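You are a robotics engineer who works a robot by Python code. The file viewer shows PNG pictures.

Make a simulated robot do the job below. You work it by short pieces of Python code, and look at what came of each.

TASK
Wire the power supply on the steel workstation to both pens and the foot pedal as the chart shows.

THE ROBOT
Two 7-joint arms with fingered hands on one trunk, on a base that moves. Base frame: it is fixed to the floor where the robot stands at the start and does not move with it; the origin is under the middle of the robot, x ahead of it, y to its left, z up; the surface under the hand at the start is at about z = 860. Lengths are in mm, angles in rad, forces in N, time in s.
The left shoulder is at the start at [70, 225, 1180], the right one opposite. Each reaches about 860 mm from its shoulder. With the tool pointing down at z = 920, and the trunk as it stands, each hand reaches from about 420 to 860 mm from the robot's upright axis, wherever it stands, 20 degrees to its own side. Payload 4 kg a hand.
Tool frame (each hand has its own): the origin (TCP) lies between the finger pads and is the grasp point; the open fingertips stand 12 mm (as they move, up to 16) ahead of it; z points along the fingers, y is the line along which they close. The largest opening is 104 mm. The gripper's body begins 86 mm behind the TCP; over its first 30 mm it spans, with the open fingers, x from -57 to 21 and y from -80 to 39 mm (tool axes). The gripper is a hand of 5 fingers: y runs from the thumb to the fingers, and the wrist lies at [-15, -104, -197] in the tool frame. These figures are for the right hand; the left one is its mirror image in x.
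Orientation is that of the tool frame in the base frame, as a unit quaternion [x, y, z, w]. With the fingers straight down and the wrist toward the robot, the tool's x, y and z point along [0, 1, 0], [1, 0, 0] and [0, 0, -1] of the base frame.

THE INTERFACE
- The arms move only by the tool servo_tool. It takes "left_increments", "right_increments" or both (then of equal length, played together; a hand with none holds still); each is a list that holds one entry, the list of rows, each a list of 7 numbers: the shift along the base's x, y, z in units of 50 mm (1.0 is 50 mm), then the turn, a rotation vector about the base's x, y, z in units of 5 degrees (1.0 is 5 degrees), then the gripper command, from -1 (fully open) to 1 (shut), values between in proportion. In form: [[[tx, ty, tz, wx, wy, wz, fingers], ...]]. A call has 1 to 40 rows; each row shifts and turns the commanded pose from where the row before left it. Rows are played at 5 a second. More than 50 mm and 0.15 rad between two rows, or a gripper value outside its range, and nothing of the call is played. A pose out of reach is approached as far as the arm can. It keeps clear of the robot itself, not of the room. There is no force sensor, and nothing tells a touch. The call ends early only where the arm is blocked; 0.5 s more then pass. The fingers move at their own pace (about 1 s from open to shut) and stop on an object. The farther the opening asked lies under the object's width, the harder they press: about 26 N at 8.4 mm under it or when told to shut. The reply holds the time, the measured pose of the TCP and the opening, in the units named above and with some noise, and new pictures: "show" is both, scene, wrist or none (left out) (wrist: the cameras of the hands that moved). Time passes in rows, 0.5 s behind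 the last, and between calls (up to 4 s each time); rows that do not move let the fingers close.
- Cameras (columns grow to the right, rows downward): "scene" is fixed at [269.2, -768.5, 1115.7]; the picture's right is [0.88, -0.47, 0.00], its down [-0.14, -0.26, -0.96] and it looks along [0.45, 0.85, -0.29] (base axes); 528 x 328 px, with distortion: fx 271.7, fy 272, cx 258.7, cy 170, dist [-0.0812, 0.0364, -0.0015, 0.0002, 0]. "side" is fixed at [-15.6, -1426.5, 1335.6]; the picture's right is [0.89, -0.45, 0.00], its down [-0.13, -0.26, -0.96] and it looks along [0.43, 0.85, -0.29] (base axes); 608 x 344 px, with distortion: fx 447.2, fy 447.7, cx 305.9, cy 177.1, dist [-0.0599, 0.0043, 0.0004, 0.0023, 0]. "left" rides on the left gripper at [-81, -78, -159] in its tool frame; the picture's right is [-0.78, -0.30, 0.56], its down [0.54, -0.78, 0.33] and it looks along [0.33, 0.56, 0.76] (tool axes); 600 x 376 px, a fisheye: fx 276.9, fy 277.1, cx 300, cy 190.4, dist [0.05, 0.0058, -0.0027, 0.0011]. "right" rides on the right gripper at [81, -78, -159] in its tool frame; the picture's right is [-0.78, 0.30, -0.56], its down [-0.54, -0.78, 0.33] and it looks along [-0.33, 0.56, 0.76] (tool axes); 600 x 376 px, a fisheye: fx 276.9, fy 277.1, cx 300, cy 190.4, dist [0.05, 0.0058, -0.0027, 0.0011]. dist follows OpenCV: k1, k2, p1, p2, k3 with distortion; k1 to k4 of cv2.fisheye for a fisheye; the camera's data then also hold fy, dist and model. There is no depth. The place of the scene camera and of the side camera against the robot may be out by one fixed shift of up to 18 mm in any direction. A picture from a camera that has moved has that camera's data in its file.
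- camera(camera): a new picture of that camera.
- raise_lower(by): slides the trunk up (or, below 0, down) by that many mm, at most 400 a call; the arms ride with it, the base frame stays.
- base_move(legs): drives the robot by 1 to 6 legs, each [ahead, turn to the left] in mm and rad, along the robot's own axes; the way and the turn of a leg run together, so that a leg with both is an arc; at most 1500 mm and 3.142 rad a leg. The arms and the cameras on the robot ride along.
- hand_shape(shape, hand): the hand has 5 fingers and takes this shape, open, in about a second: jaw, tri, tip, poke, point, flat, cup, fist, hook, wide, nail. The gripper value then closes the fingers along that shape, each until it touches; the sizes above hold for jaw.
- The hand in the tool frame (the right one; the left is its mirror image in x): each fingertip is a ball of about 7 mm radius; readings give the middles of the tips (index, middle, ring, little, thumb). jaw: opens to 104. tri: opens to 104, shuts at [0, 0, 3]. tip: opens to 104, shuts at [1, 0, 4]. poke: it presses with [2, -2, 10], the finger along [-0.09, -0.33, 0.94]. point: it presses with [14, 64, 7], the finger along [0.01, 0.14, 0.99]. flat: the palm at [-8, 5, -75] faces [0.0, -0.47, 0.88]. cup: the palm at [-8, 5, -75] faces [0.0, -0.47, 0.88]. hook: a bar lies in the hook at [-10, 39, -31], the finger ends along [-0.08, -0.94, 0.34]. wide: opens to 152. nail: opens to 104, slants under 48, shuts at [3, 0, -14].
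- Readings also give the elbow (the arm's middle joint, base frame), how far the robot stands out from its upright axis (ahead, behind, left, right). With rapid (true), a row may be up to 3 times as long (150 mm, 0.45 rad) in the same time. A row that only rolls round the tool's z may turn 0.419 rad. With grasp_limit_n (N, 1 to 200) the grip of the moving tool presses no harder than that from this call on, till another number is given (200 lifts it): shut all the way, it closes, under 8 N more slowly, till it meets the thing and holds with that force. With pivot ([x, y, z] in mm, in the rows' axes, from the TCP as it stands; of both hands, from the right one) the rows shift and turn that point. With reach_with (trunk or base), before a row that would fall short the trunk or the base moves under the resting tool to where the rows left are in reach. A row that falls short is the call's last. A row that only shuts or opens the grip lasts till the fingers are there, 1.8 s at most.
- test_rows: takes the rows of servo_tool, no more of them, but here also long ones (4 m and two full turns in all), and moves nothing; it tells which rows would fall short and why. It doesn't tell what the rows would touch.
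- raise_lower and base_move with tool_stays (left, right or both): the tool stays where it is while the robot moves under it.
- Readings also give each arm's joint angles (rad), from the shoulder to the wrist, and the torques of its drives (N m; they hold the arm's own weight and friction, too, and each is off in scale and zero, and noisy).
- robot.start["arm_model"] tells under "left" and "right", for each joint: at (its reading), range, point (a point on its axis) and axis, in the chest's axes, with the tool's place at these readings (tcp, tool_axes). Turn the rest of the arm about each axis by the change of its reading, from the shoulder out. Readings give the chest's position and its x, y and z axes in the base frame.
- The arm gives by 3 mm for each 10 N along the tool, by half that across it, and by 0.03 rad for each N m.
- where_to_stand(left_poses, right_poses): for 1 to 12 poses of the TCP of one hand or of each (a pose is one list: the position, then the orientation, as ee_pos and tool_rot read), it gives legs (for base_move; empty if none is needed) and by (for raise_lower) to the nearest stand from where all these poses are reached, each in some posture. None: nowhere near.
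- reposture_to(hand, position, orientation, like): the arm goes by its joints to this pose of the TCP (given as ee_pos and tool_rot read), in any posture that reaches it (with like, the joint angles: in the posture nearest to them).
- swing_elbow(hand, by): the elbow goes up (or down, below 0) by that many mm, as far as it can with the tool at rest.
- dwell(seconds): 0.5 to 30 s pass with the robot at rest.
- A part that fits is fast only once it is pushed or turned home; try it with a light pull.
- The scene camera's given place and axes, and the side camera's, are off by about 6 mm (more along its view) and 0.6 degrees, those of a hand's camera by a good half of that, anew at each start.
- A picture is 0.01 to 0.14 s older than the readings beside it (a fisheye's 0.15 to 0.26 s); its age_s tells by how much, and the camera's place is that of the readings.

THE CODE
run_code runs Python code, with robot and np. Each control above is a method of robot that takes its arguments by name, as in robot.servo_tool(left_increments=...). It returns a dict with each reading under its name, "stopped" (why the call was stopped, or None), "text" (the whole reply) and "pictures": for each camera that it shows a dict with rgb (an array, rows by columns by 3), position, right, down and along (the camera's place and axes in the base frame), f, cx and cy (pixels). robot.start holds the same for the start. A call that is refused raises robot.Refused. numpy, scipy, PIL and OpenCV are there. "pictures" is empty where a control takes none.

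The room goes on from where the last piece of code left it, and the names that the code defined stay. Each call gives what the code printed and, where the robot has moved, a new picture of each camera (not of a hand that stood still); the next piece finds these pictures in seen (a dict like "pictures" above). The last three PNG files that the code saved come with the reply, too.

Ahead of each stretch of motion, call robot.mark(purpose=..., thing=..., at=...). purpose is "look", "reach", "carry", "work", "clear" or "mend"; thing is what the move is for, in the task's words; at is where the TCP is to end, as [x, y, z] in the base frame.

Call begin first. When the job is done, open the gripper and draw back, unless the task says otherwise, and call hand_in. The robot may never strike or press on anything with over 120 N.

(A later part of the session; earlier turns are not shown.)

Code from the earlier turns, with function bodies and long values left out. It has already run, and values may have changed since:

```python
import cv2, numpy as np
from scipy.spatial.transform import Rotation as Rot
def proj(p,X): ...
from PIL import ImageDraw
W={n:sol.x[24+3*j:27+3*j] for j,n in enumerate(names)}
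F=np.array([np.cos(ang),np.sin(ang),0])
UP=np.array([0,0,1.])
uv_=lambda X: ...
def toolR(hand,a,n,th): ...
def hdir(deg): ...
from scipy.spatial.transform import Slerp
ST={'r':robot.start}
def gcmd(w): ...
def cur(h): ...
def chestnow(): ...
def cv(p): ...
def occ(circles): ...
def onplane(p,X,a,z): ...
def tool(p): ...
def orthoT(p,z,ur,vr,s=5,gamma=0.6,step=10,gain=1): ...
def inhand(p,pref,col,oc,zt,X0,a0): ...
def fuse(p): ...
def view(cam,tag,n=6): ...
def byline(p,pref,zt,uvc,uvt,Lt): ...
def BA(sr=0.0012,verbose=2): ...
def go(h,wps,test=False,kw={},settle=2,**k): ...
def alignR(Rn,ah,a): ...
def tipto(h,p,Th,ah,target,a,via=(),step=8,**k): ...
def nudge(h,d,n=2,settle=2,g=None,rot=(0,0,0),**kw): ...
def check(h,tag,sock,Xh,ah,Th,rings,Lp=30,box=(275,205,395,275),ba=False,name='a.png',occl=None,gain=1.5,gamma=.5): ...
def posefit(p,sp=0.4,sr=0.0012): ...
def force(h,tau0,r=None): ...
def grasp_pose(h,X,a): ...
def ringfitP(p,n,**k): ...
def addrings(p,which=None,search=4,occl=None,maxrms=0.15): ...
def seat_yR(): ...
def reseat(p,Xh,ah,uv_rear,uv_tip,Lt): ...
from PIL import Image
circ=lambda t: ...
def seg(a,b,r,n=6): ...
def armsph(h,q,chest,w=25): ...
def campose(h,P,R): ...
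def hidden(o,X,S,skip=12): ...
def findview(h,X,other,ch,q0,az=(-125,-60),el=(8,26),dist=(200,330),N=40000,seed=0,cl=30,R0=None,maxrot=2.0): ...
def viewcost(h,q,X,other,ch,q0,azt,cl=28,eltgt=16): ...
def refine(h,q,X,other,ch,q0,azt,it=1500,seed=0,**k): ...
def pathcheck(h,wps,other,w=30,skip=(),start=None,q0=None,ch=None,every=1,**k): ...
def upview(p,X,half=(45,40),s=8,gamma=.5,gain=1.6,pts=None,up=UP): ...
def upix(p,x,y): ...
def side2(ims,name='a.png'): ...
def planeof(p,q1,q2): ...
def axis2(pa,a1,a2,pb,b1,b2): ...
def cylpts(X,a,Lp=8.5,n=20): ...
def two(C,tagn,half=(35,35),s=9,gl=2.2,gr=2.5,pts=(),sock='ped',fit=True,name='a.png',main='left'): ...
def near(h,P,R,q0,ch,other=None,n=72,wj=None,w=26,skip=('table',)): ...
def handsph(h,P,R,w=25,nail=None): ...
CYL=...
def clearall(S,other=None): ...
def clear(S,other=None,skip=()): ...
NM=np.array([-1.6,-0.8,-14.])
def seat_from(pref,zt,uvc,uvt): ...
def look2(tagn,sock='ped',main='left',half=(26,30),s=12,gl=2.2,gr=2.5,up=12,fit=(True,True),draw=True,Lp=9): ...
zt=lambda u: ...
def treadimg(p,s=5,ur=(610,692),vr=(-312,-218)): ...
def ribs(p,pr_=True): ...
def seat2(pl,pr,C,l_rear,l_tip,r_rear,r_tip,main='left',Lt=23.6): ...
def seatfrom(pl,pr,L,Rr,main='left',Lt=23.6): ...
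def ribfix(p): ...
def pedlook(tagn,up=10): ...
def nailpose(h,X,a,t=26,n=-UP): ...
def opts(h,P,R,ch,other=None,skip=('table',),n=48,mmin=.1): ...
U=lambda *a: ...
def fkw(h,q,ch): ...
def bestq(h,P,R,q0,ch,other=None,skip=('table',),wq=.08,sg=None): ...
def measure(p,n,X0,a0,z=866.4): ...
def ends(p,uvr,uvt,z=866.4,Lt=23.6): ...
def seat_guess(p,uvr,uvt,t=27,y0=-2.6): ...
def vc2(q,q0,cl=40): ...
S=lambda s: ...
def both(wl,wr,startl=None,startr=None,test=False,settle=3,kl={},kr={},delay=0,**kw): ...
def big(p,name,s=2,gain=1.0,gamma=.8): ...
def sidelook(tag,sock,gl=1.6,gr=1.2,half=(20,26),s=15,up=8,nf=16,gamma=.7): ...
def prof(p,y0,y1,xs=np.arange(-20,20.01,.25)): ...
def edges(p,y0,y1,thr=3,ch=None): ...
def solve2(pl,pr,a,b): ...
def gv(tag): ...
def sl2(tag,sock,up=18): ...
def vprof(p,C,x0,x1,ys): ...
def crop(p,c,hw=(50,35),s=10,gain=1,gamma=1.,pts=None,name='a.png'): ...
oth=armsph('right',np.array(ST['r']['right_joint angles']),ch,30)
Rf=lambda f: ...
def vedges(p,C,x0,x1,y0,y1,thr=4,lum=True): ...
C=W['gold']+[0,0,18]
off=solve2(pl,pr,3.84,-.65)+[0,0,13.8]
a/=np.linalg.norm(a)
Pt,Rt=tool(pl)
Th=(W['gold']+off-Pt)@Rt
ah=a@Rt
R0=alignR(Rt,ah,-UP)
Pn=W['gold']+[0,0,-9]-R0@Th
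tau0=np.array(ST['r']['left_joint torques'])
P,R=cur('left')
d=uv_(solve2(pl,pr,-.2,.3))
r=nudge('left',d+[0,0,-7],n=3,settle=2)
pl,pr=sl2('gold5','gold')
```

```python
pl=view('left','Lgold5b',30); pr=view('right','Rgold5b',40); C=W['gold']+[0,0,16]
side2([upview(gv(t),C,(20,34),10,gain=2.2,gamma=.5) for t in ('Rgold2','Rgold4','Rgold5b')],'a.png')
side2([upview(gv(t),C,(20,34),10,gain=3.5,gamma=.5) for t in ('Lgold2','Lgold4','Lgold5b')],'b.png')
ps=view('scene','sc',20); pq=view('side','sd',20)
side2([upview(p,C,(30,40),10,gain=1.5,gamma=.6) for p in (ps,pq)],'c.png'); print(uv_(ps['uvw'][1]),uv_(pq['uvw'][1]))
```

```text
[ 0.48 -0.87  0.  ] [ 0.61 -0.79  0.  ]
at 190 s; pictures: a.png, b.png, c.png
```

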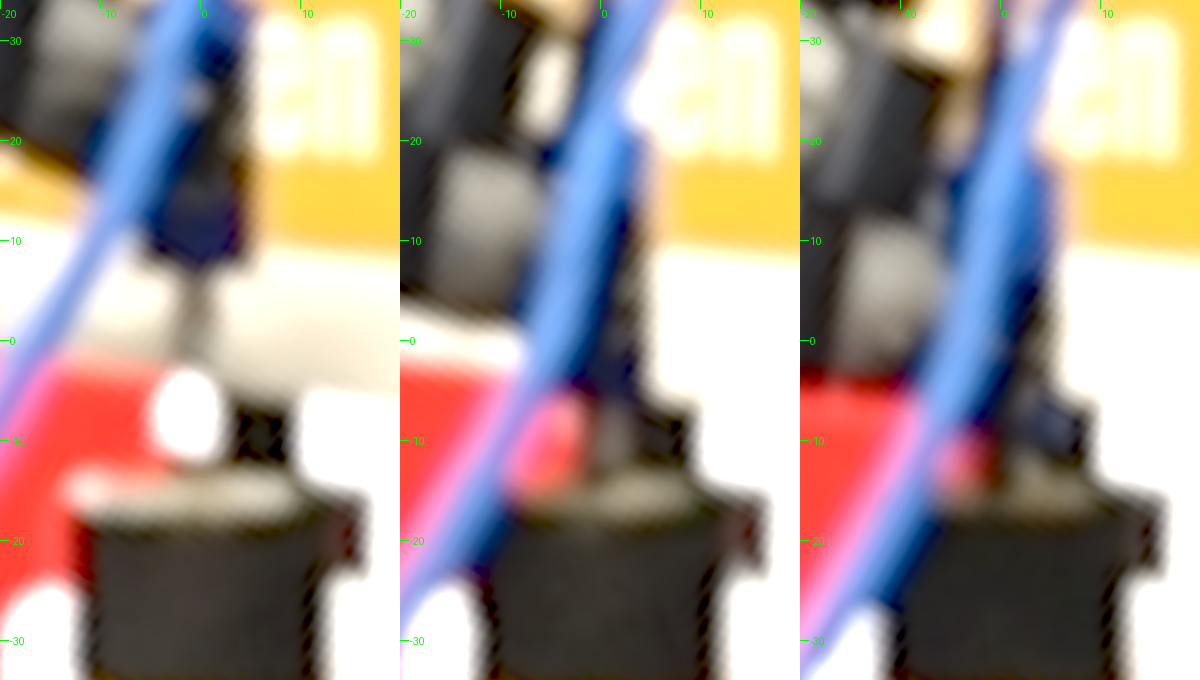

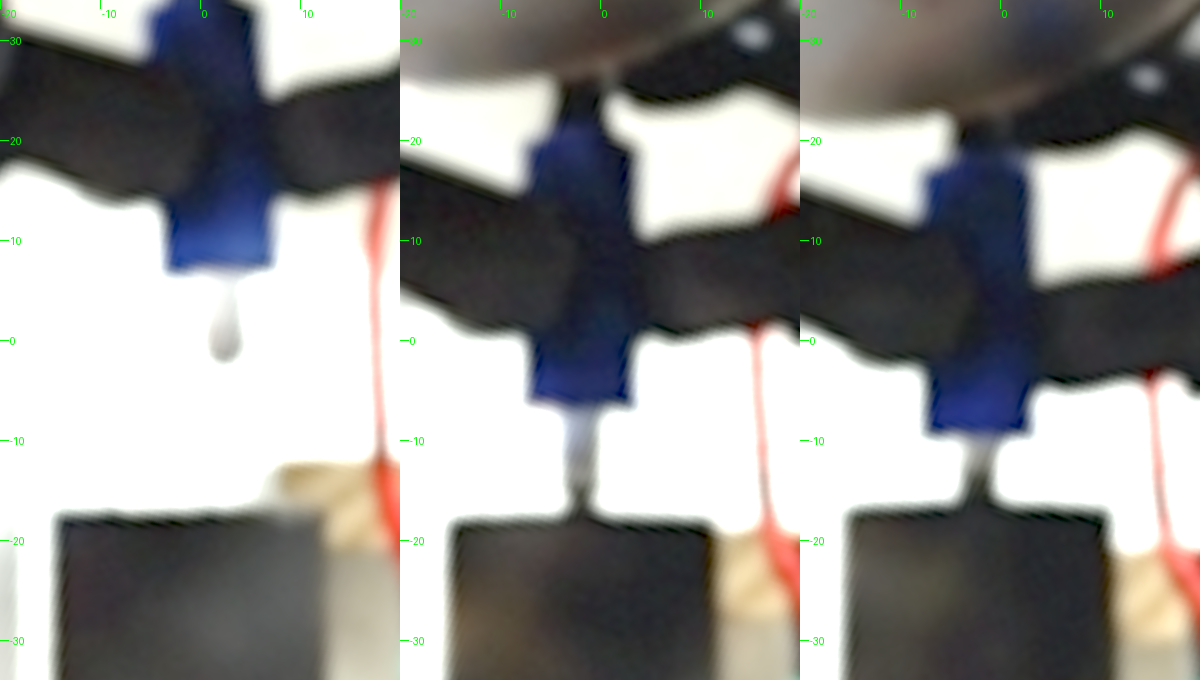

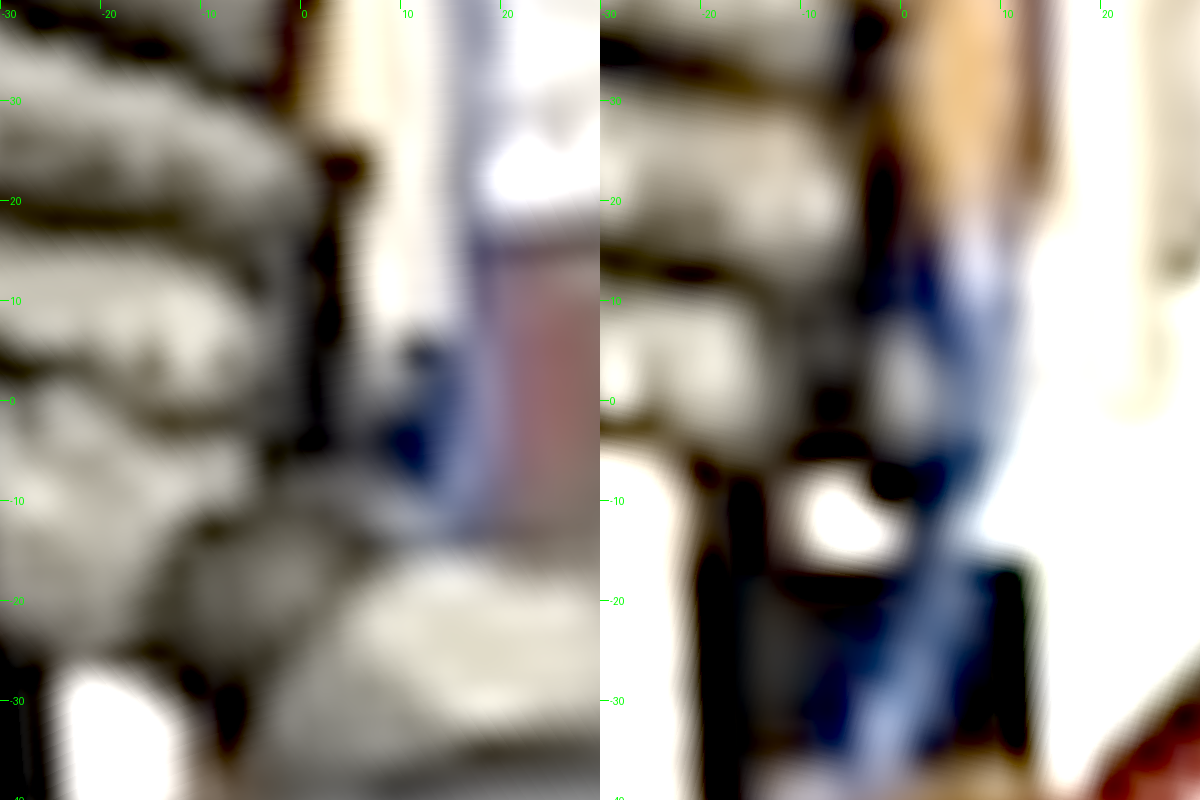

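```python
r=nudge('left',[0,0,-8],n=3,settle=2,grasp_limit_n=22); print(r['stopped'],force('left',tau0))
pl,pr=sl2('gold6','gold')
```

```text
left uv [ 864.52 -358.5   986.5 ] w 5.3 q [ 1.37  0.82 -1.66  1.49 -1.16 -0.03  1.28] elb [ 673.  117. 1130.] chest z 1178.7 t 191.2
None [-1.31  2.05 -9.51]
[[-3.8, 9.5, -13.1], [-2.2, -12.0, -16.0]]
at 191 s; pictures: scene, side, a.png
```

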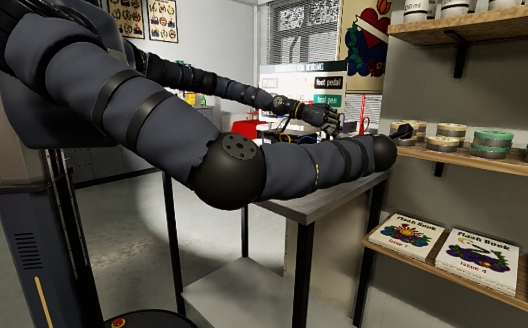

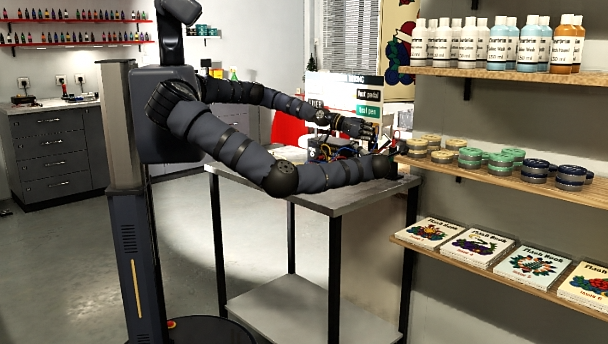

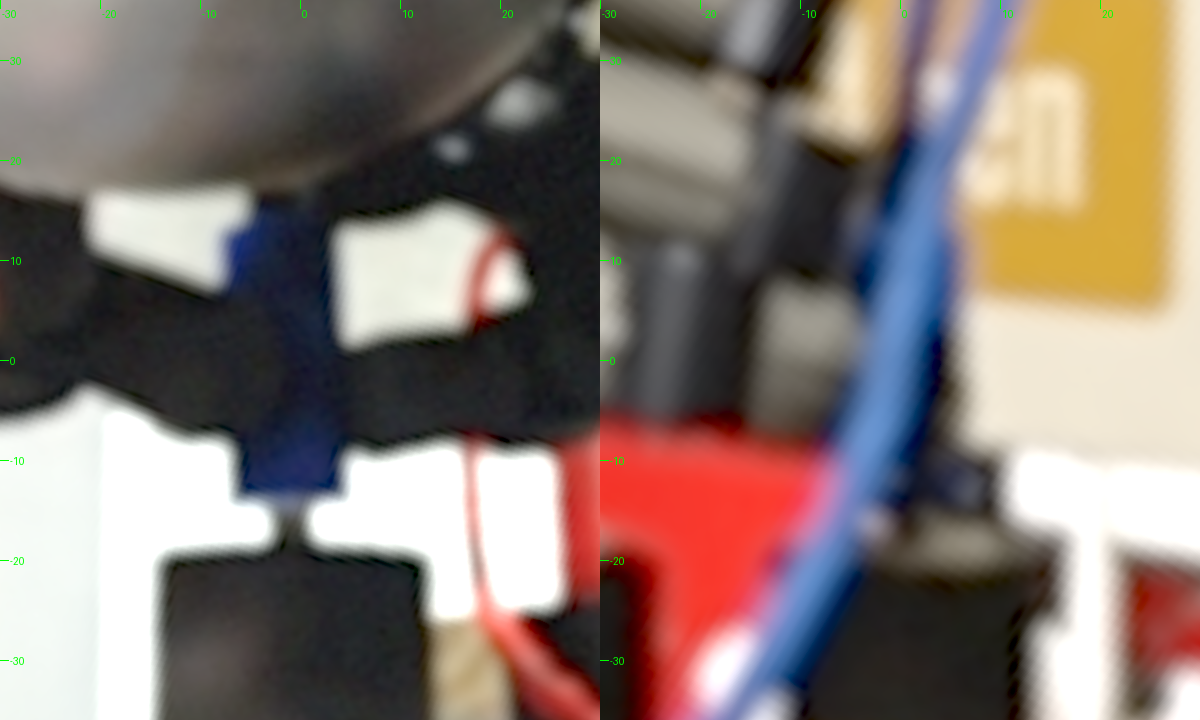

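```python
d=uv_(solve2(pl,pr,.5,0))
r=nudge('left',d+[0,0,-7],n=3,settle=2,grasp_limit_n=26); print(r['stopped'],force('left',tau0))
pl,pr=sl2('gold7','gold')
```

```text
left uv [ 863.37 -359.2   982.5 ] w 5.2 q [ 1.34  0.82 -1.63  1.48 -1.17 -0.03  1.27] elb [ 672.  116. 1123.] chest z 1178.7 t 192.3
None [ -3.14   4.01 -11.55]
[[-3.1, 9.0, -13.2], [-0.7, -11.6, -15.8]]
at 192 s; pictures: scene, left, side, a.png
```

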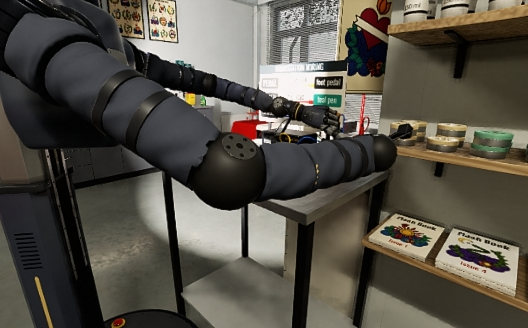

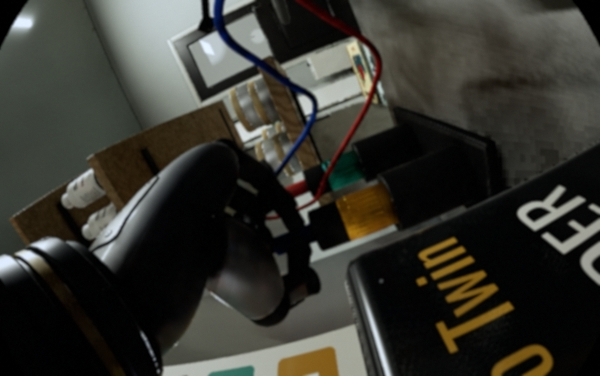

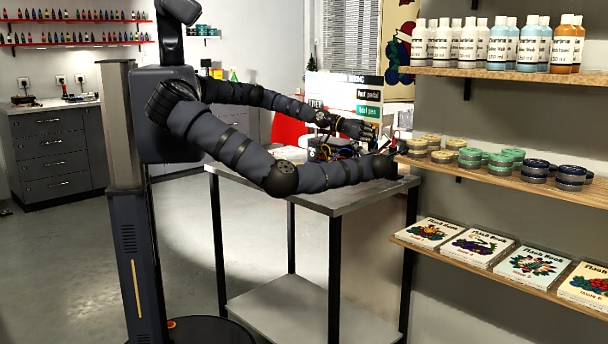

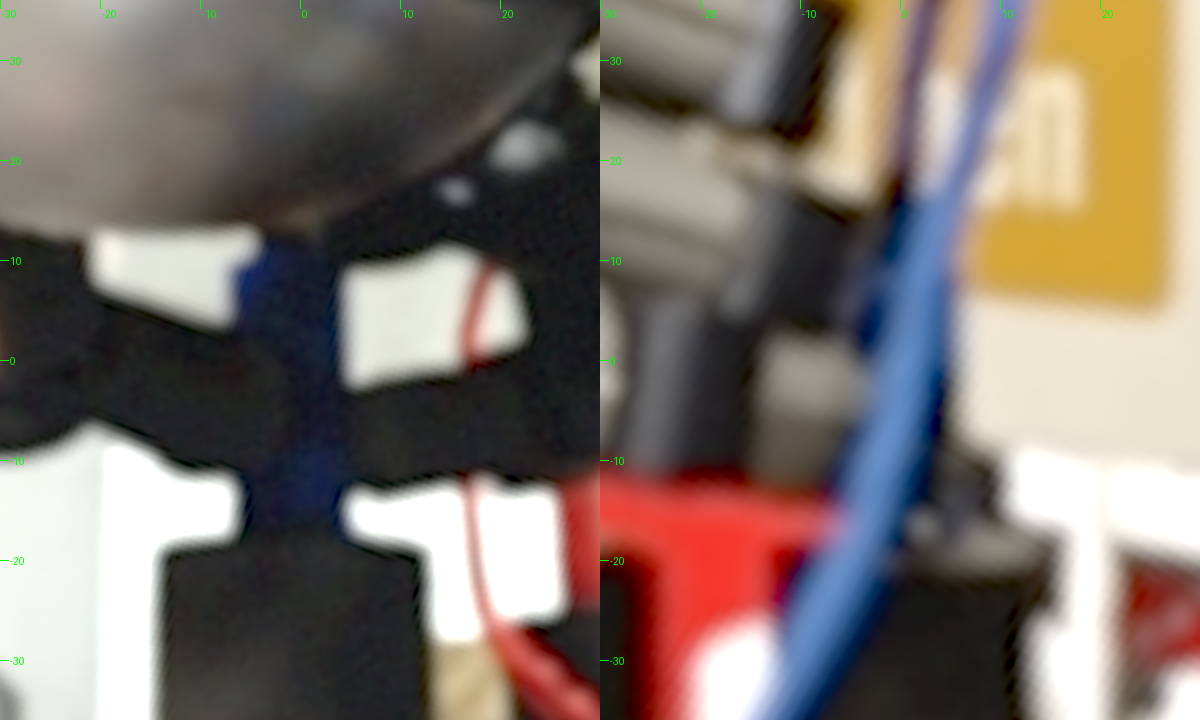

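```python
def height(p,sock,xc=None,show=True):
    C=W[sock]+[0,0,14]; upview(p,C,(2,2),2); e=[x for x,s in edges(p,-24,-19,thr=8)]
    l=min(e,key=lambda x:abs(x+14.5)); xc=l+13.9
    t=vedges(p,C,xc-5.3,xc-4.3,9,20,thr=5); a=vedges(p,C,xc-12,xc-10,-19,-10,thr=5); b=vedges(p,C,xc+10,xc+12,-19,-10,thr=5)
    print(p['tag'],'xc',round(xc,2),'top',t,'pen',a,b)
for t in ('Lgold4','Lgold6','Lgold7'): height(gv(t),'gold')
r=nudge('left',[0,0,-5],n=2,settle=2); print(r['stopped'],force('left',tau0))
pl,pr=sl2('gold8','gold'); height(pl,'gold')
for t in ('Lteal7','Lteal8','Lteal9','Lteal10','Lteal11','Lteal12','Lgold2b'): height(gv(t),'teal')
```

```text
Lgold4 xc -2.01 top [(17.43, 5)] pen [(-15.13, 77)] [(-15.22, 76)]
Lgold6 xc -0.85 top [(17.44, 21)] pen [(-14.58, 76)] [(-14.64, 73)]
Lgold7 xc -1.03 top [(13.71, 29), (16.77, -30), (16.78, -31)] pen [(-13.77, 72)] [(-13.66, 74)]
left uv [ 863.55 -359.98  980.6 ] w 5.2 q [ 1.31  0.82 -1.59  1.47 -1.18 -0.02  1.26] elb [ 671.  117. 1119.] chest z 1179.8 t 193.2
None [ -2.67   3.74 -16.13]
[[-3.1, 9.0, -13.2], [-0.4, -12.0, -16.1]]
Lgold8 xc -1.23 top [(13.11, 42), (15.79, -48), (15.81, -48)] pen [(-13.93, 77)] [(-14.25, 65), (-11.52, -65)]
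Lteal7 xc -1.44 top [(15.84, 18), (18.71, 12)] pen [(-16.77, -5), (-13.59, 70)] [(-13.25, 77)]
Lteal8 xc -3.18 top [(11.12, 37)] pen [(-14.1, 59)] [(-12.61, 52)]
Lteal9 xc -3.23 top [(11.27, 33)] pen [(-13.16, 57)] [(-12.03, 41)]
Lteal10 xc -2.95 top [(17.36, -34)] pen [(-13.78, 62)] [(-13.1, 32), (-10.86, -32)]
Lteal11 xc -4.61 top [(10.49, 35)] pen [(-13.9, 62)] [(-12.2, 63)]
Lteal12 xc -5.42 top [] pen [(-16.11, 37), (-11.27, -10)] [(-13.29, 61)]
Lgold2b xc 25.72 top [(10.11, 8), (10.5, 6)] pen [] []
at 193 s; pictures: scene, side, a.png
```

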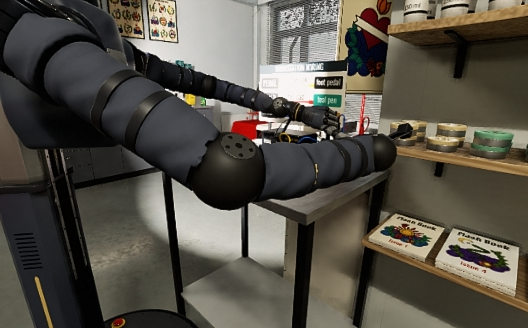

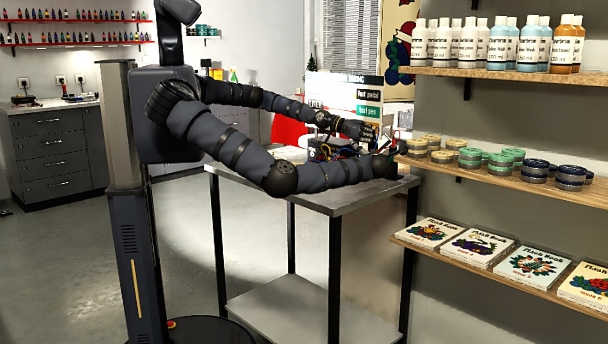

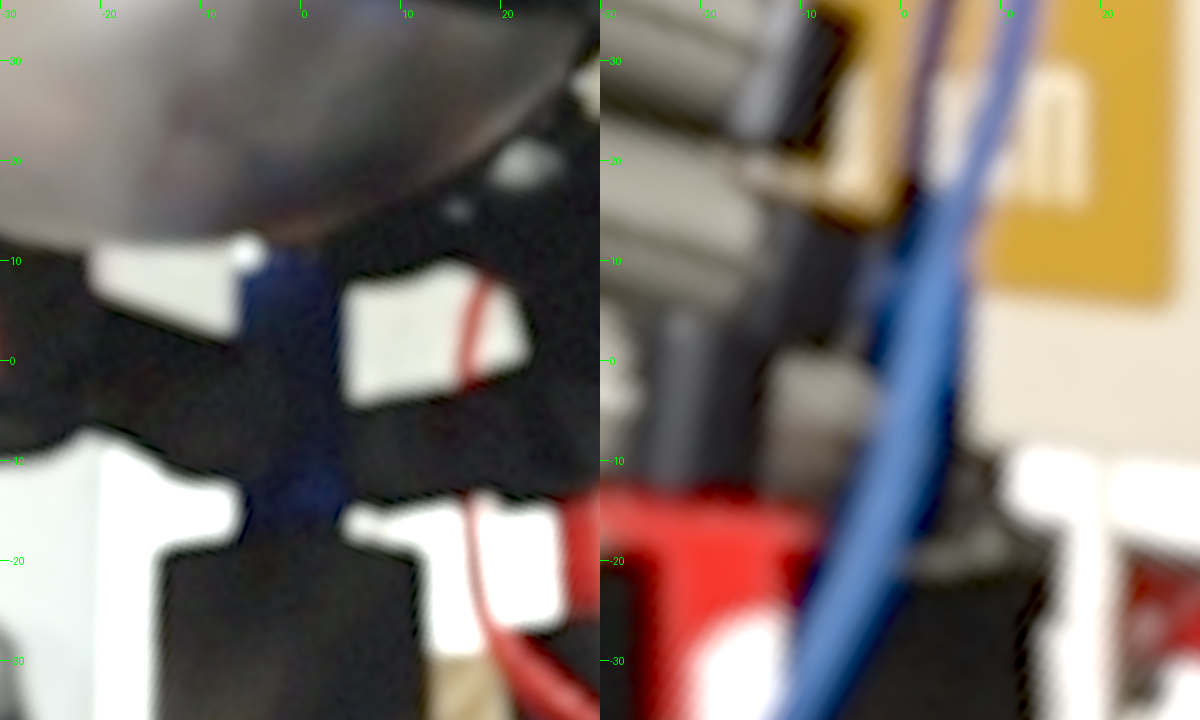

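```python
def height2(p,sock):
    C=W[sock]+[0,0,14]; upview(p,C,(2,2),2); e=[x for x,s in edges(p,-22,-17.5,thr=8) if s>0]
    rr=min(e,key=lambda x:abs(x-12.5)); xc=rr-13.9
    eb=edges(p,9,11,thr=8); xl=min([x for x,s in eb if s<0] or [xc-5.9],key=lambda x:abs(x-xc+5.9))
    t=vedges(p,C,xl+.6,xl+1.6,9,20,thr=5); a=vedges(p,C,xc-12,xc-10,-19,-10,thr=5); b=vedges(p,C,xc+10,xc+12,-19,-10,thr=5)
    print(p['tag'],'xc',round(xc,2),round(xl,2),'top',t,'pen',a,b,'el',round(np.degrees(np.arcsin((cv(p)['position']-W[sock])[2]/np.linalg.norm(cv(p)['position']-W[sock]))),1))
for t in ('Lgold6','Lgold7','Lgold8'): height2(gv(t),'gold')
for t in ('Lteal7','Lteal8','Lteal9','Lteal10','Lteal11','Lteal12','Lgold2b'): height2(gv(t),'teal')
```

```text
Lgold6 xc -0.68 16.5 top [(14.56, 13), (14.71, 14), (17.9, -30), (18.09, -27)] pen [(-14.57, 77)] [(-14.66, 73)] el -6.0
Lgold7 xc -0.51 -7.15 top [(13.67, 29), (16.75, -31)] pen [(-13.7, 74)] [(-13.79, 75)] el -7.6
Lgold8 xc -0.84 -6.72 top [(13.12, 47), (15.86, -50)] pen [(-13.8, 77)] [(-14.26, 68), (-11.49, -64)] el -8.3
Lteal7 xc -0.88 8.18 top [(9.84, 37)] pen [(-16.94, -6), (-13.38, 69)] [(-13.32, 76)] el -9.0
Lteal8 xc -0.7 -6.6 top [(10.74, 12), (14.1, 19)] pen [(-13.13, 70)] [(-13.2, 47)] el -10.8
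Lteal9 xc -0.81 -6.71 top [(11.08, 12), (14.64, 22)] pen [(-12.41, 72)] [(-12.49, 40)] el -11.2
Lteal10 xc -0.61 -6.34 top [(13.39, 31), (17.25, -33)] pen [(-13.0, 73)] [(-13.52, 30), (-11.0, -33)] el -12.0
Lteal11 xc -2.05 -8.5 top [(10.12, 5), (14.23, 31)] pen [(-12.78, 73)] [(-12.57, 60)] el -10.2
Lteal12 xc -1.53 -8.09 top [(12.52, 30)] pen [(-14.25, 71)] [(-13.93, 60)] el -10.4
Lgold2b xc -1.74 -8.45 top [(13.64, 27), (13.82, 27), (17.17, -17)] pen [(-14.71, 17)] [(-15.5, 17), (-11.92, -5)] el 0.6
at 193 s; pictures: none, as the robot has not moved
```

```python
r=nudge('left',[0,0,-3.5],n=2,settle=1); print(r['stopped'],force('left',tau0))
pl,pr=sl2('gold9','gold'); height2(pl,'gold'); Image.open('a.png').save('b.png')
r=nudge('left',[0,0,17.5],n=4,settle=2); print(r['stopped'],force('left',tau0))
pl,pr=sl2('gold10','gold'); height2(pl,'gold')
```

```text
left uv [ 864.21 -358.82  981.2 ] w 5.1 q [ 1.31  0.81 -1.59  1.47 -1.18 -0.02  1.25] elb [ 670.  117. 1116.] chest z 1179.9 t 193.9
None [ -3.75   3.47 -19.63]
[[-3.1, 9.0, -13.2], [-0.4, -12.0, -16.1]]
Lgold9 xc -0.78 -6.62 top [(13.05, 10), (15.52, -14)] pen [(-13.19, 71)] [(-13.96, 34), (-11.38, -35)] el -8.6
left uv [ 863.82 -359.75  982.6 ] w 4.5 q [ 1.37  0.82 -1.66  1.49 -1.14 -0.03  1.26] elb [ 674.  118. 1131.] chest z 1180.1 t 195.6
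None [-1.81  2.83  0.67]
[[-3.7, 10.0, -13.1], [-1.3, -13.2, -14.9]]
Lgold10 xc -0.52 -6.54 top [(14.06, 30), (16.96, -36)] pen [(-13.05, 74)] [(-13.17, 76)] el -7.0
at 196 s; pictures: scene, side, b.png, a.png
```

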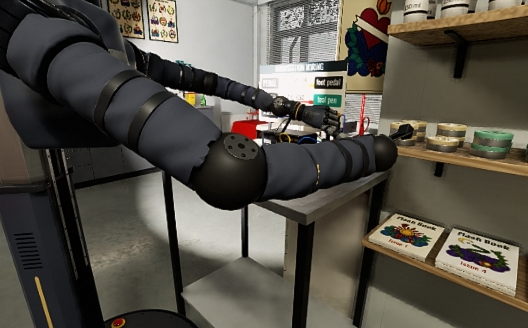

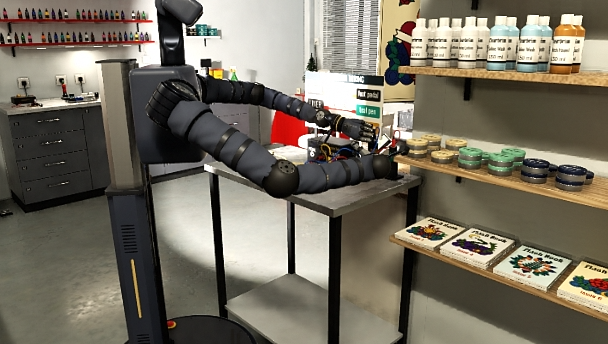

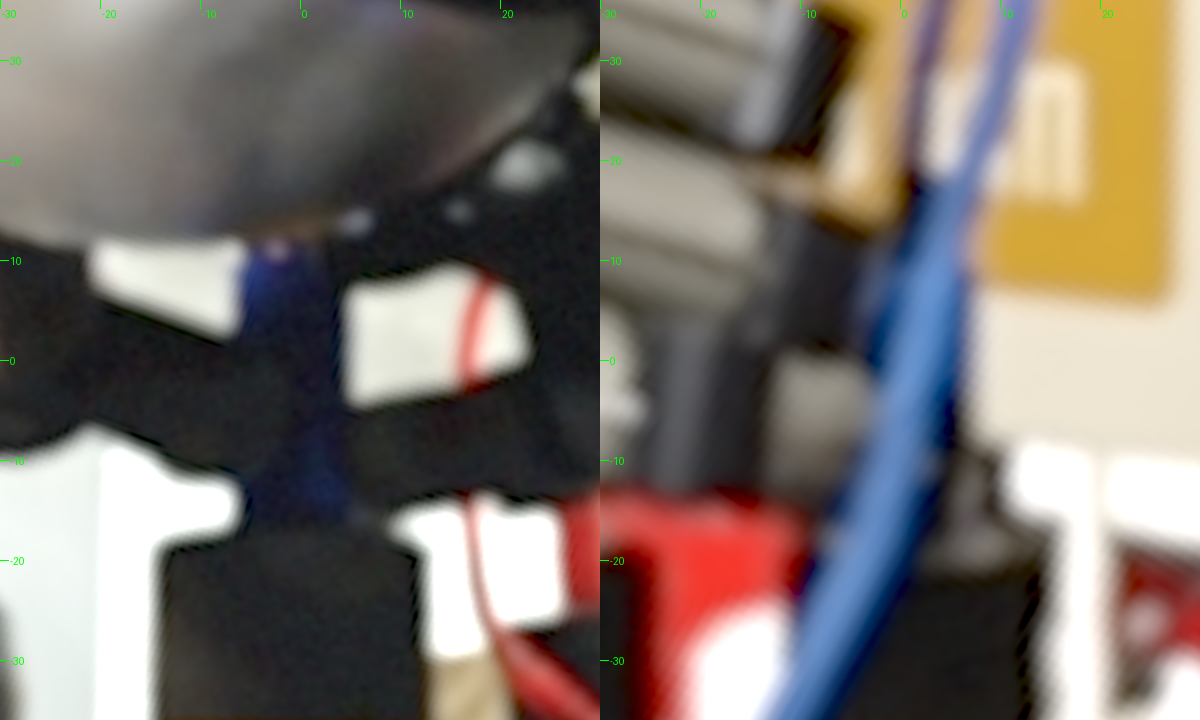

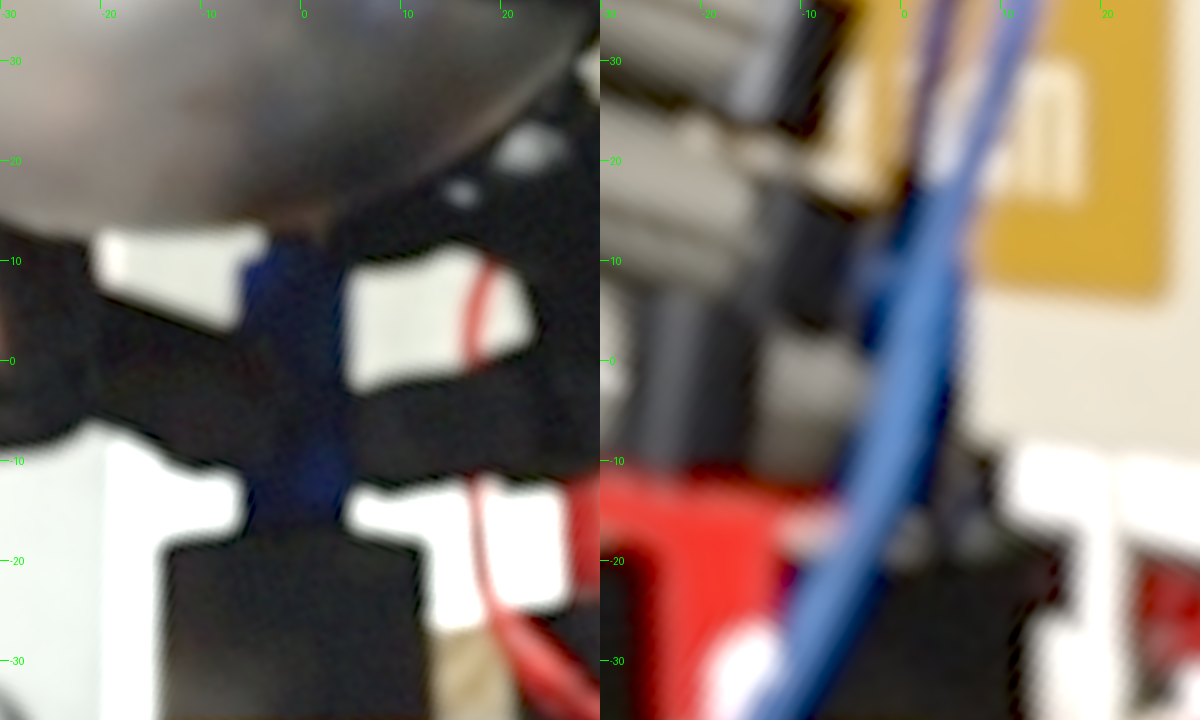

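```python
r=nudge('left',[0,0,4],n=2,settle=1); print(r['stopped'],force('left',tau0))
pl,pr=sl2('gold11','gold'); height2(pl,'gold'); big(pl,'b.png',gain=1.8); big(pr,'c.png',gain=1.2)
```

```text
left uv [ 863.08 -360.47  986.5 ] w 4.9 q [ 1.41  0.82 -1.7   1.5  -1.12 -0.04  1.27] elb [ 675.  113. 1140.] chest z 1180.2 t 197.2
None [-1.68  2.34  2.18]
[[-4.5, 8.4, -13.3], [-1.3, -13.2, -14.9]]
Lgold11 xc 0.66 -5.27 top [(16.7, 29)] pen [] [] el -5.8
at 197 s; pictures: scene, left, side, a.png, b.png, c.png
```

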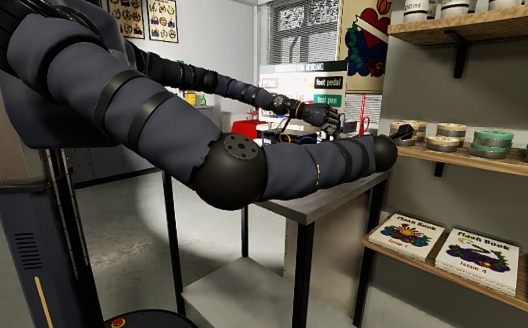

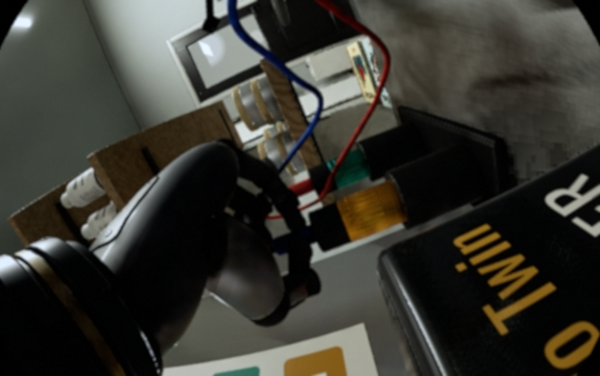

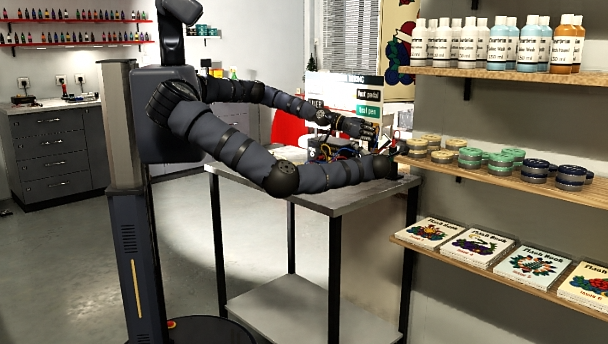

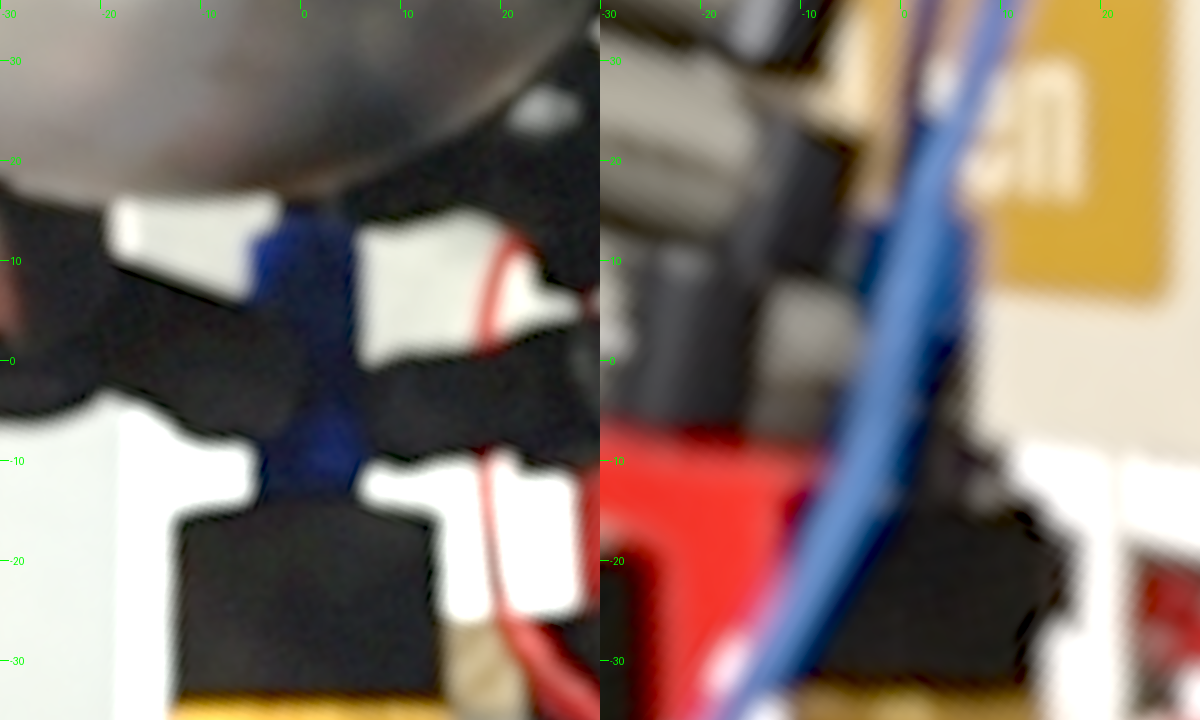

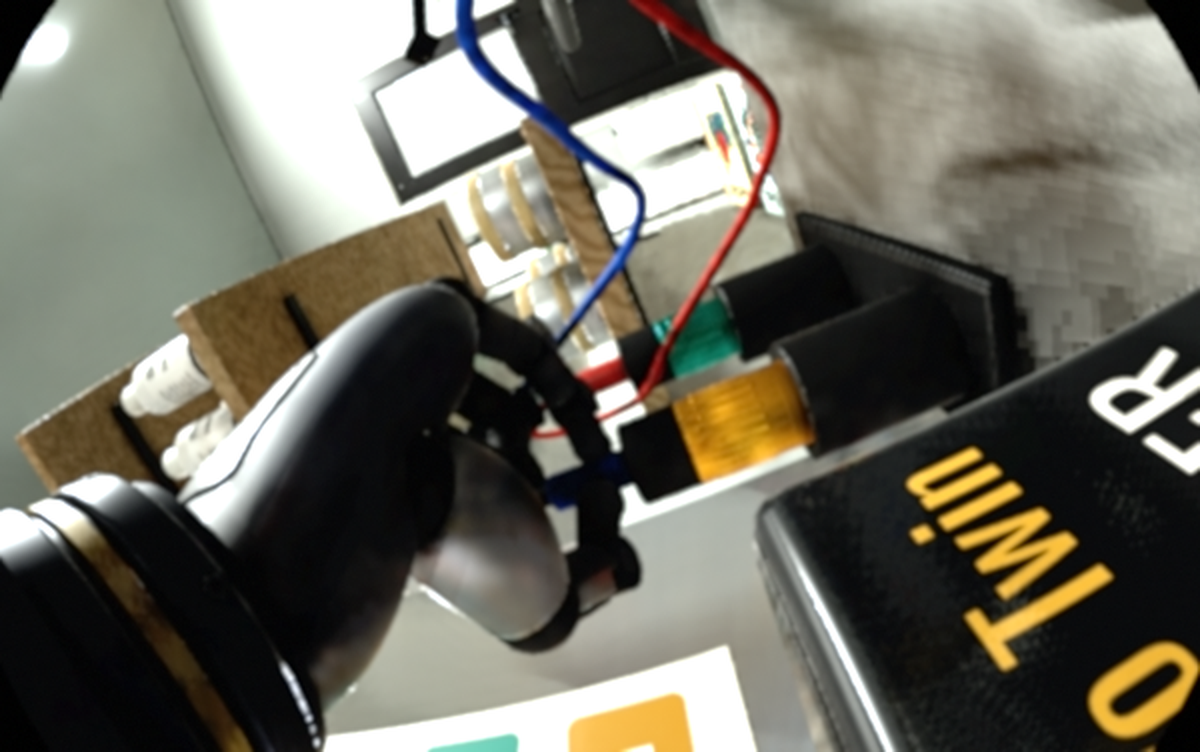

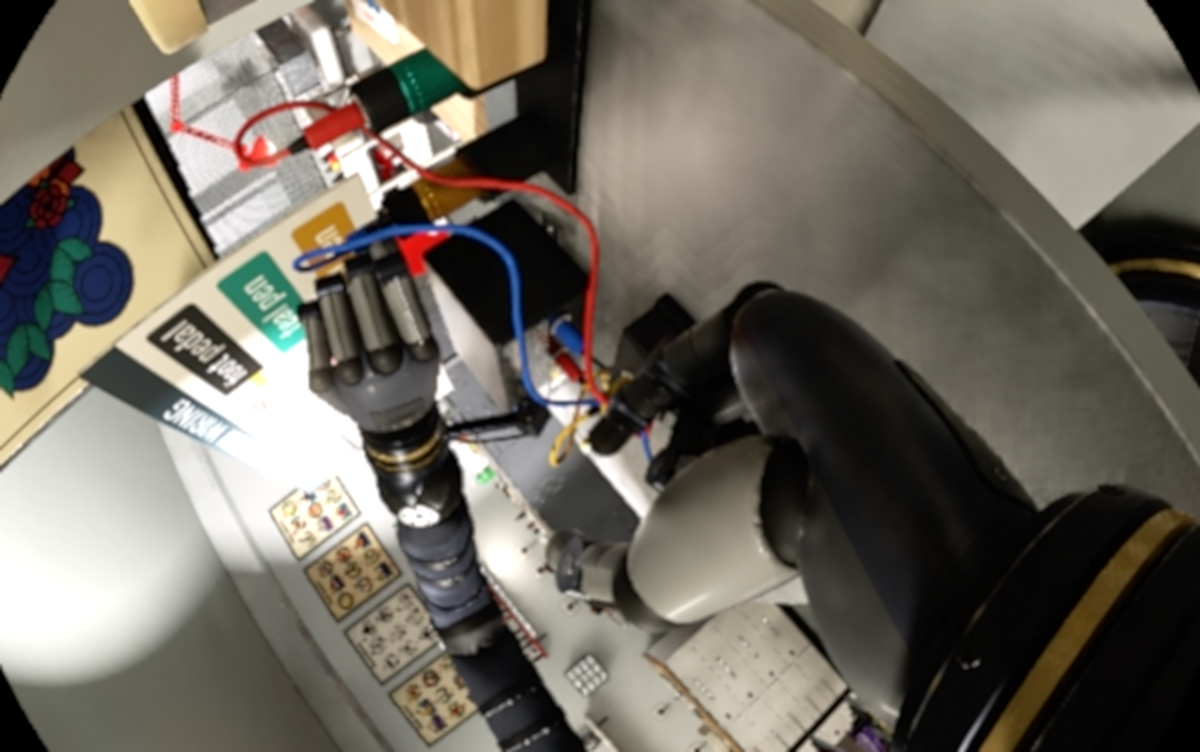

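```python
CYL['gplug']=((854.9,-352.4),7,1015)
ch=chestnow(); XJ=U(762,136.5,867)
for hd in (88,78):
  for roll in (0,6,12):
    for t in (12,24):
        a=hdir(hd); s=np.cross(UP,a)   # to the left of the heading
        n=-UP*np.cos(np.radians(roll))-s*np.sin(np.radians(roll))
        R=toolR('left',a,n,t); P=XJ+[0,0,1]-R@NM
        c=clearall(handsph('left',P,R,25)); print(hd,roll,t,'wrist',uv_(P+R@[15,-104,-197]).round(),{k:int(v) for k,v in c.items() if v<40 and k!='table'},opts('left',P,R,ch))
for t in (12,24):
    R=toolR('left',F,-UP,t)
    for du in (-55,-15):
        P=W['sP']+F*du-R@NM; c=clearall(handsph('left',P,R,8)); print(t,du,{k:int(v) for k,v in c.items() if v<40},opts('left',P,R,ch,skip=('psu','table')))
```

```text
88 0 12 wrist [ 863.   79. 1044.] {'chart': 9}  | +1 m0.46 [ 1.6  0.1  2.   1.3  0.9  1.5 -0.6] 1 chart | -1 m0.42 [ 1.5  0.   1.9  1.3 -2.2 -1.6  2.5] 1 chart
88 0 24 wrist [ 862.   43. 1028.] {'chart': 10}  | +1 m0.41 [ 1.6  0.   2.2  1.3  0.6  1.4 -0.3] 2 chart | -1 m0.33 [ 1.3 -0.1  1.7  1.3 -2.1 -1.7  2.6] 2 chart
88 6 12 wrist [ 844.   79. 1053.] {'chart': 28}  | +1 m0.45 [ 1.7  0.   2.1  1.4  0.8  1.4 -0.5] 20 chart | -1 m0.41 [ 1.6  0.   2.   1.4 -2.2 -1.4  2.5] 20 chart
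88 6 24 wrist [ 845.   44. 1038.] {'chart': 28}  | +1 m0.39 [ 1.7 -0.   2.1  1.4  0.7  1.3 -0.3] 19 chart | -1 m0.29 [ 1.4 -0.1  1.8  1.4 -2.1 -1.5  2.7] 19 chart
88 12 12 wrist [ 825.   80. 1061.] {}  | +1 m0.40 [ 1.7  0.   2.1  1.5  0.9  1.2 -0.6] 40 chart | -1 m0.40 [ 1.7  0.   2.1  1.5 -2.2 -1.2  2.6] 40 chart
88 12 24 wrist [ 826.   45. 1046.] {}  | +1 m0.35 [ 1.7  1.2 -2.2  1.5 -1.4  1.7  1. ] 38 chart | -1 m0.35 [ 1.7  1.2 -2.2  1.5  1.8 -1.7 -2.2] 38 chart
78 0 12 wrist [ 852.   62. 1044.] {'chart': 21}  | +1 m0.43 [ 1.7  0.   2.1  1.4  0.7  1.4 -0.6] 12 chart | -1 m0.43 [ 1.7  0.   2.1  1.4 -2.4 -1.4  2.5] 12 chart
78 0 24 wrist [ 844.   27. 1028.] {'chart': 28}  | +1 m0.37 [ 1.6 -0.   2.2  1.4  0.6  1.3 -0.4] 20 chart | -1 m0.33 [ 1.6 -0.1  2.1  1.4 -2.4 -1.3  2.7] 20 chart
78 6 12 wrist [ 833.   66. 1053.] {'chart': 39}  | +1 m0.40 [ 1.7 -0.   2.1  1.5  0.8  1.3 -0.7] 31 chart | -1 m0.40 [ 1.7 -0.   2.1  1.5 -2.3 -1.3  2.5] 31 chart
78 6 24 wrist [ 827.   31. 1038.] {}  | +1 m0.33 [ 1.7 -0.1  2.1  1.5  0.7  1.2 -0.4] 37 chart | -1 m0.30 [ 1.7 -0.1  2.1  1.5 -2.5 -1.2  2.7] 37 chart
78 12 12 wrist [ 814.   70. 1061.] {}  | +1 m0.37 [ 1.8  0.   2.2  1.6  0.8  1.1 -0.7] 50 chart | -1 m0.37 [ 1.8  0.   2.2  1.6 -2.4 -1.1  2.5] 50 chart
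78 12 24 wrist [ 809.   35. 1046.] {}  | +1 m0.33 [ 1.8 -0.1  2.2  1.6  0.7  1.  -0.4] 55 chart | -1 m0.29 [ 1.8  1.2 -2.3  1.6  1.7 -1.6 -2.3] 55 chart
12 -55 {'table': 25, 'yloop': 24}  | +1 m0.31 [ 1.8  0.7 -2.2  1.8 -1.6  1.7  0.1] 24 yloop
12 -15 {'table': 25, 'psu': 3, 'yloop': 24}  | +1 m0.30 [ 1.8  0.7 -2.2  1.6 -1.7  1.7  0. ] 24 yloop
24 -55 {'table': 26, 'yloop': 25}  | +1 m0.28 [ 1.8  0.7 -2.2  1.9 -1.8  1.7  0.4] 25 yloop | -1 m0.23 [ 1.8  0.7 -2.2  1.9  1.4 -1.7 -2.8] 25 yloop
24 -15 {'table': 26, 'psu': 5, 'yloop': 16}  | +1 m0.28 [ 1.7  0.7 -2.2  1.7 -1.8  1.7  0.2] 16 yloop | -1 m0.12 [ 1.8  0.6 -2.4  1.7  1.4 -1.6 -2.9] 16 yloop
at 197 s; pictures: none, as the robot has not moved
```

```python
def nroll(a,roll): s=np.cross(UP,a); return -UP*np.cos(np.radians(roll))-s*np.sin(np.radians(roll))
# chart corners drawn into several views
cs=[U(915,v,z) for v in (-333,90) for z in (990,1100,1200)]
def mark_im(p,pts,s=2,gain=1.2):
    a=255*np.clip(np.asarray(p['rgb'],float)*gain/255,0,1)**.8; im=Image.fromarray(a.astype(np.uint8)); im=im.resize((im.size[0]*s,im.size[1]*s),Image.LANCZOS); dr=ImageDraw.Draw(im)
    for u,v in proj(cv(p) if 'tcp' in p else p,np.array(pts)): X=(u+.5)*s;Y=(v+.5)*s; dr.ellipse([X-3,Y-3,X+3,Y+3],outline=(255,0,255))
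    return im
mark_im(gv('Rnow'),cs).save('a.png'); mark_im(gv('Lgold2b'),cs[:3]).save('b.png'); mark_im(gv('after_ped'),cs+[XJ]).save('c.png')
P0,Rc=cur('left'); P0=P0-[0,0,4]; n0=Rc[:,2]*[1,1,0]; n0/=np.linalg.norm(n0)
Rp=toolR('left',hdir(81),nroll(hdir(81),4),24); Ph=XJ+[0,0,34]-Rp@NM
sl=Slerp([0,1],Rot.from_matrix([Rc,Rp])); Rf=lambda f:sl(f).as_matrix(); g=gcmd(28); g2=gcmd(32)
wps=[(P0-n0*12+[0,0,13],Rc,g2,10),(P0-n0*28+[0,0,45],Rc,g2,20),(U(815,-290,1065),Rf(.08),g2,32),(U(780,-170,1075),Rf(.33),g),(U(752,-30,1045),Rf(.65),g),(U(745,95,970),Rf(.93),g),(Ph+[0,0,22],Rp,g,28),(Ph,Rp,g,18)]
go('left',wps,test=True,g0=g2,start=(P0,Rc))
q=pathcheck('left',wps,oth,w=28,skip=('gold','gplug'),g0=g2,start=(P0,Rc)); print(q)
```

```text
27 every row is in reach
left fingertips at the last pose, as now bent (base frame): [[680.0, 355.0, 905.0], [693.0, 325.0, 942.0], [697.0, 308.0, 942.0], [701.0, 295.0, 942.0], [702.0, 353.0, 907.0]]
[(0, -4, 'yloop', 0.86), (1, -6, 'yloop', 0.71), (2, -6, 'yloop', 0.55), (3, 1, 'yloop', 0.5), (4, 37, 'yloop', 0.42), (5, 76, 'chart', 0.46), (6, 84, 'chart', 0.69), (7, 85, 'yloop', 0.68), (8, 88, 'yloop', 0.69), (9, 90, 'yloop', 0.7), (10, 94, 'yloop', 0.69), (11, 99, 'chart', 0.68), (12, 93, 'chart', 0.68), (13, 88, 'chart', 0.54), (14, 82, 'chart', 0.41), (15, 73, 'chart', 0.29), (16, 61, 'chart', 0.24), (17, 52, 'chart', 0.2), (18, 48, 'chart', 0.17), (19, 46, 'chart', 0.15), (20, 38, 'chart', 0.12), (21, 31, 'chart', 0.16), (22, 25, 'chart', 0.16), (23, 25, 'chart', 0.21), (24, 25, 'chart', 0.23)]
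[ 1.86  1.16 -2.34  1.47 -1.29  1.78  0.82]
at 197 s; pictures: scene, side, a.png, b.png, c.png
```

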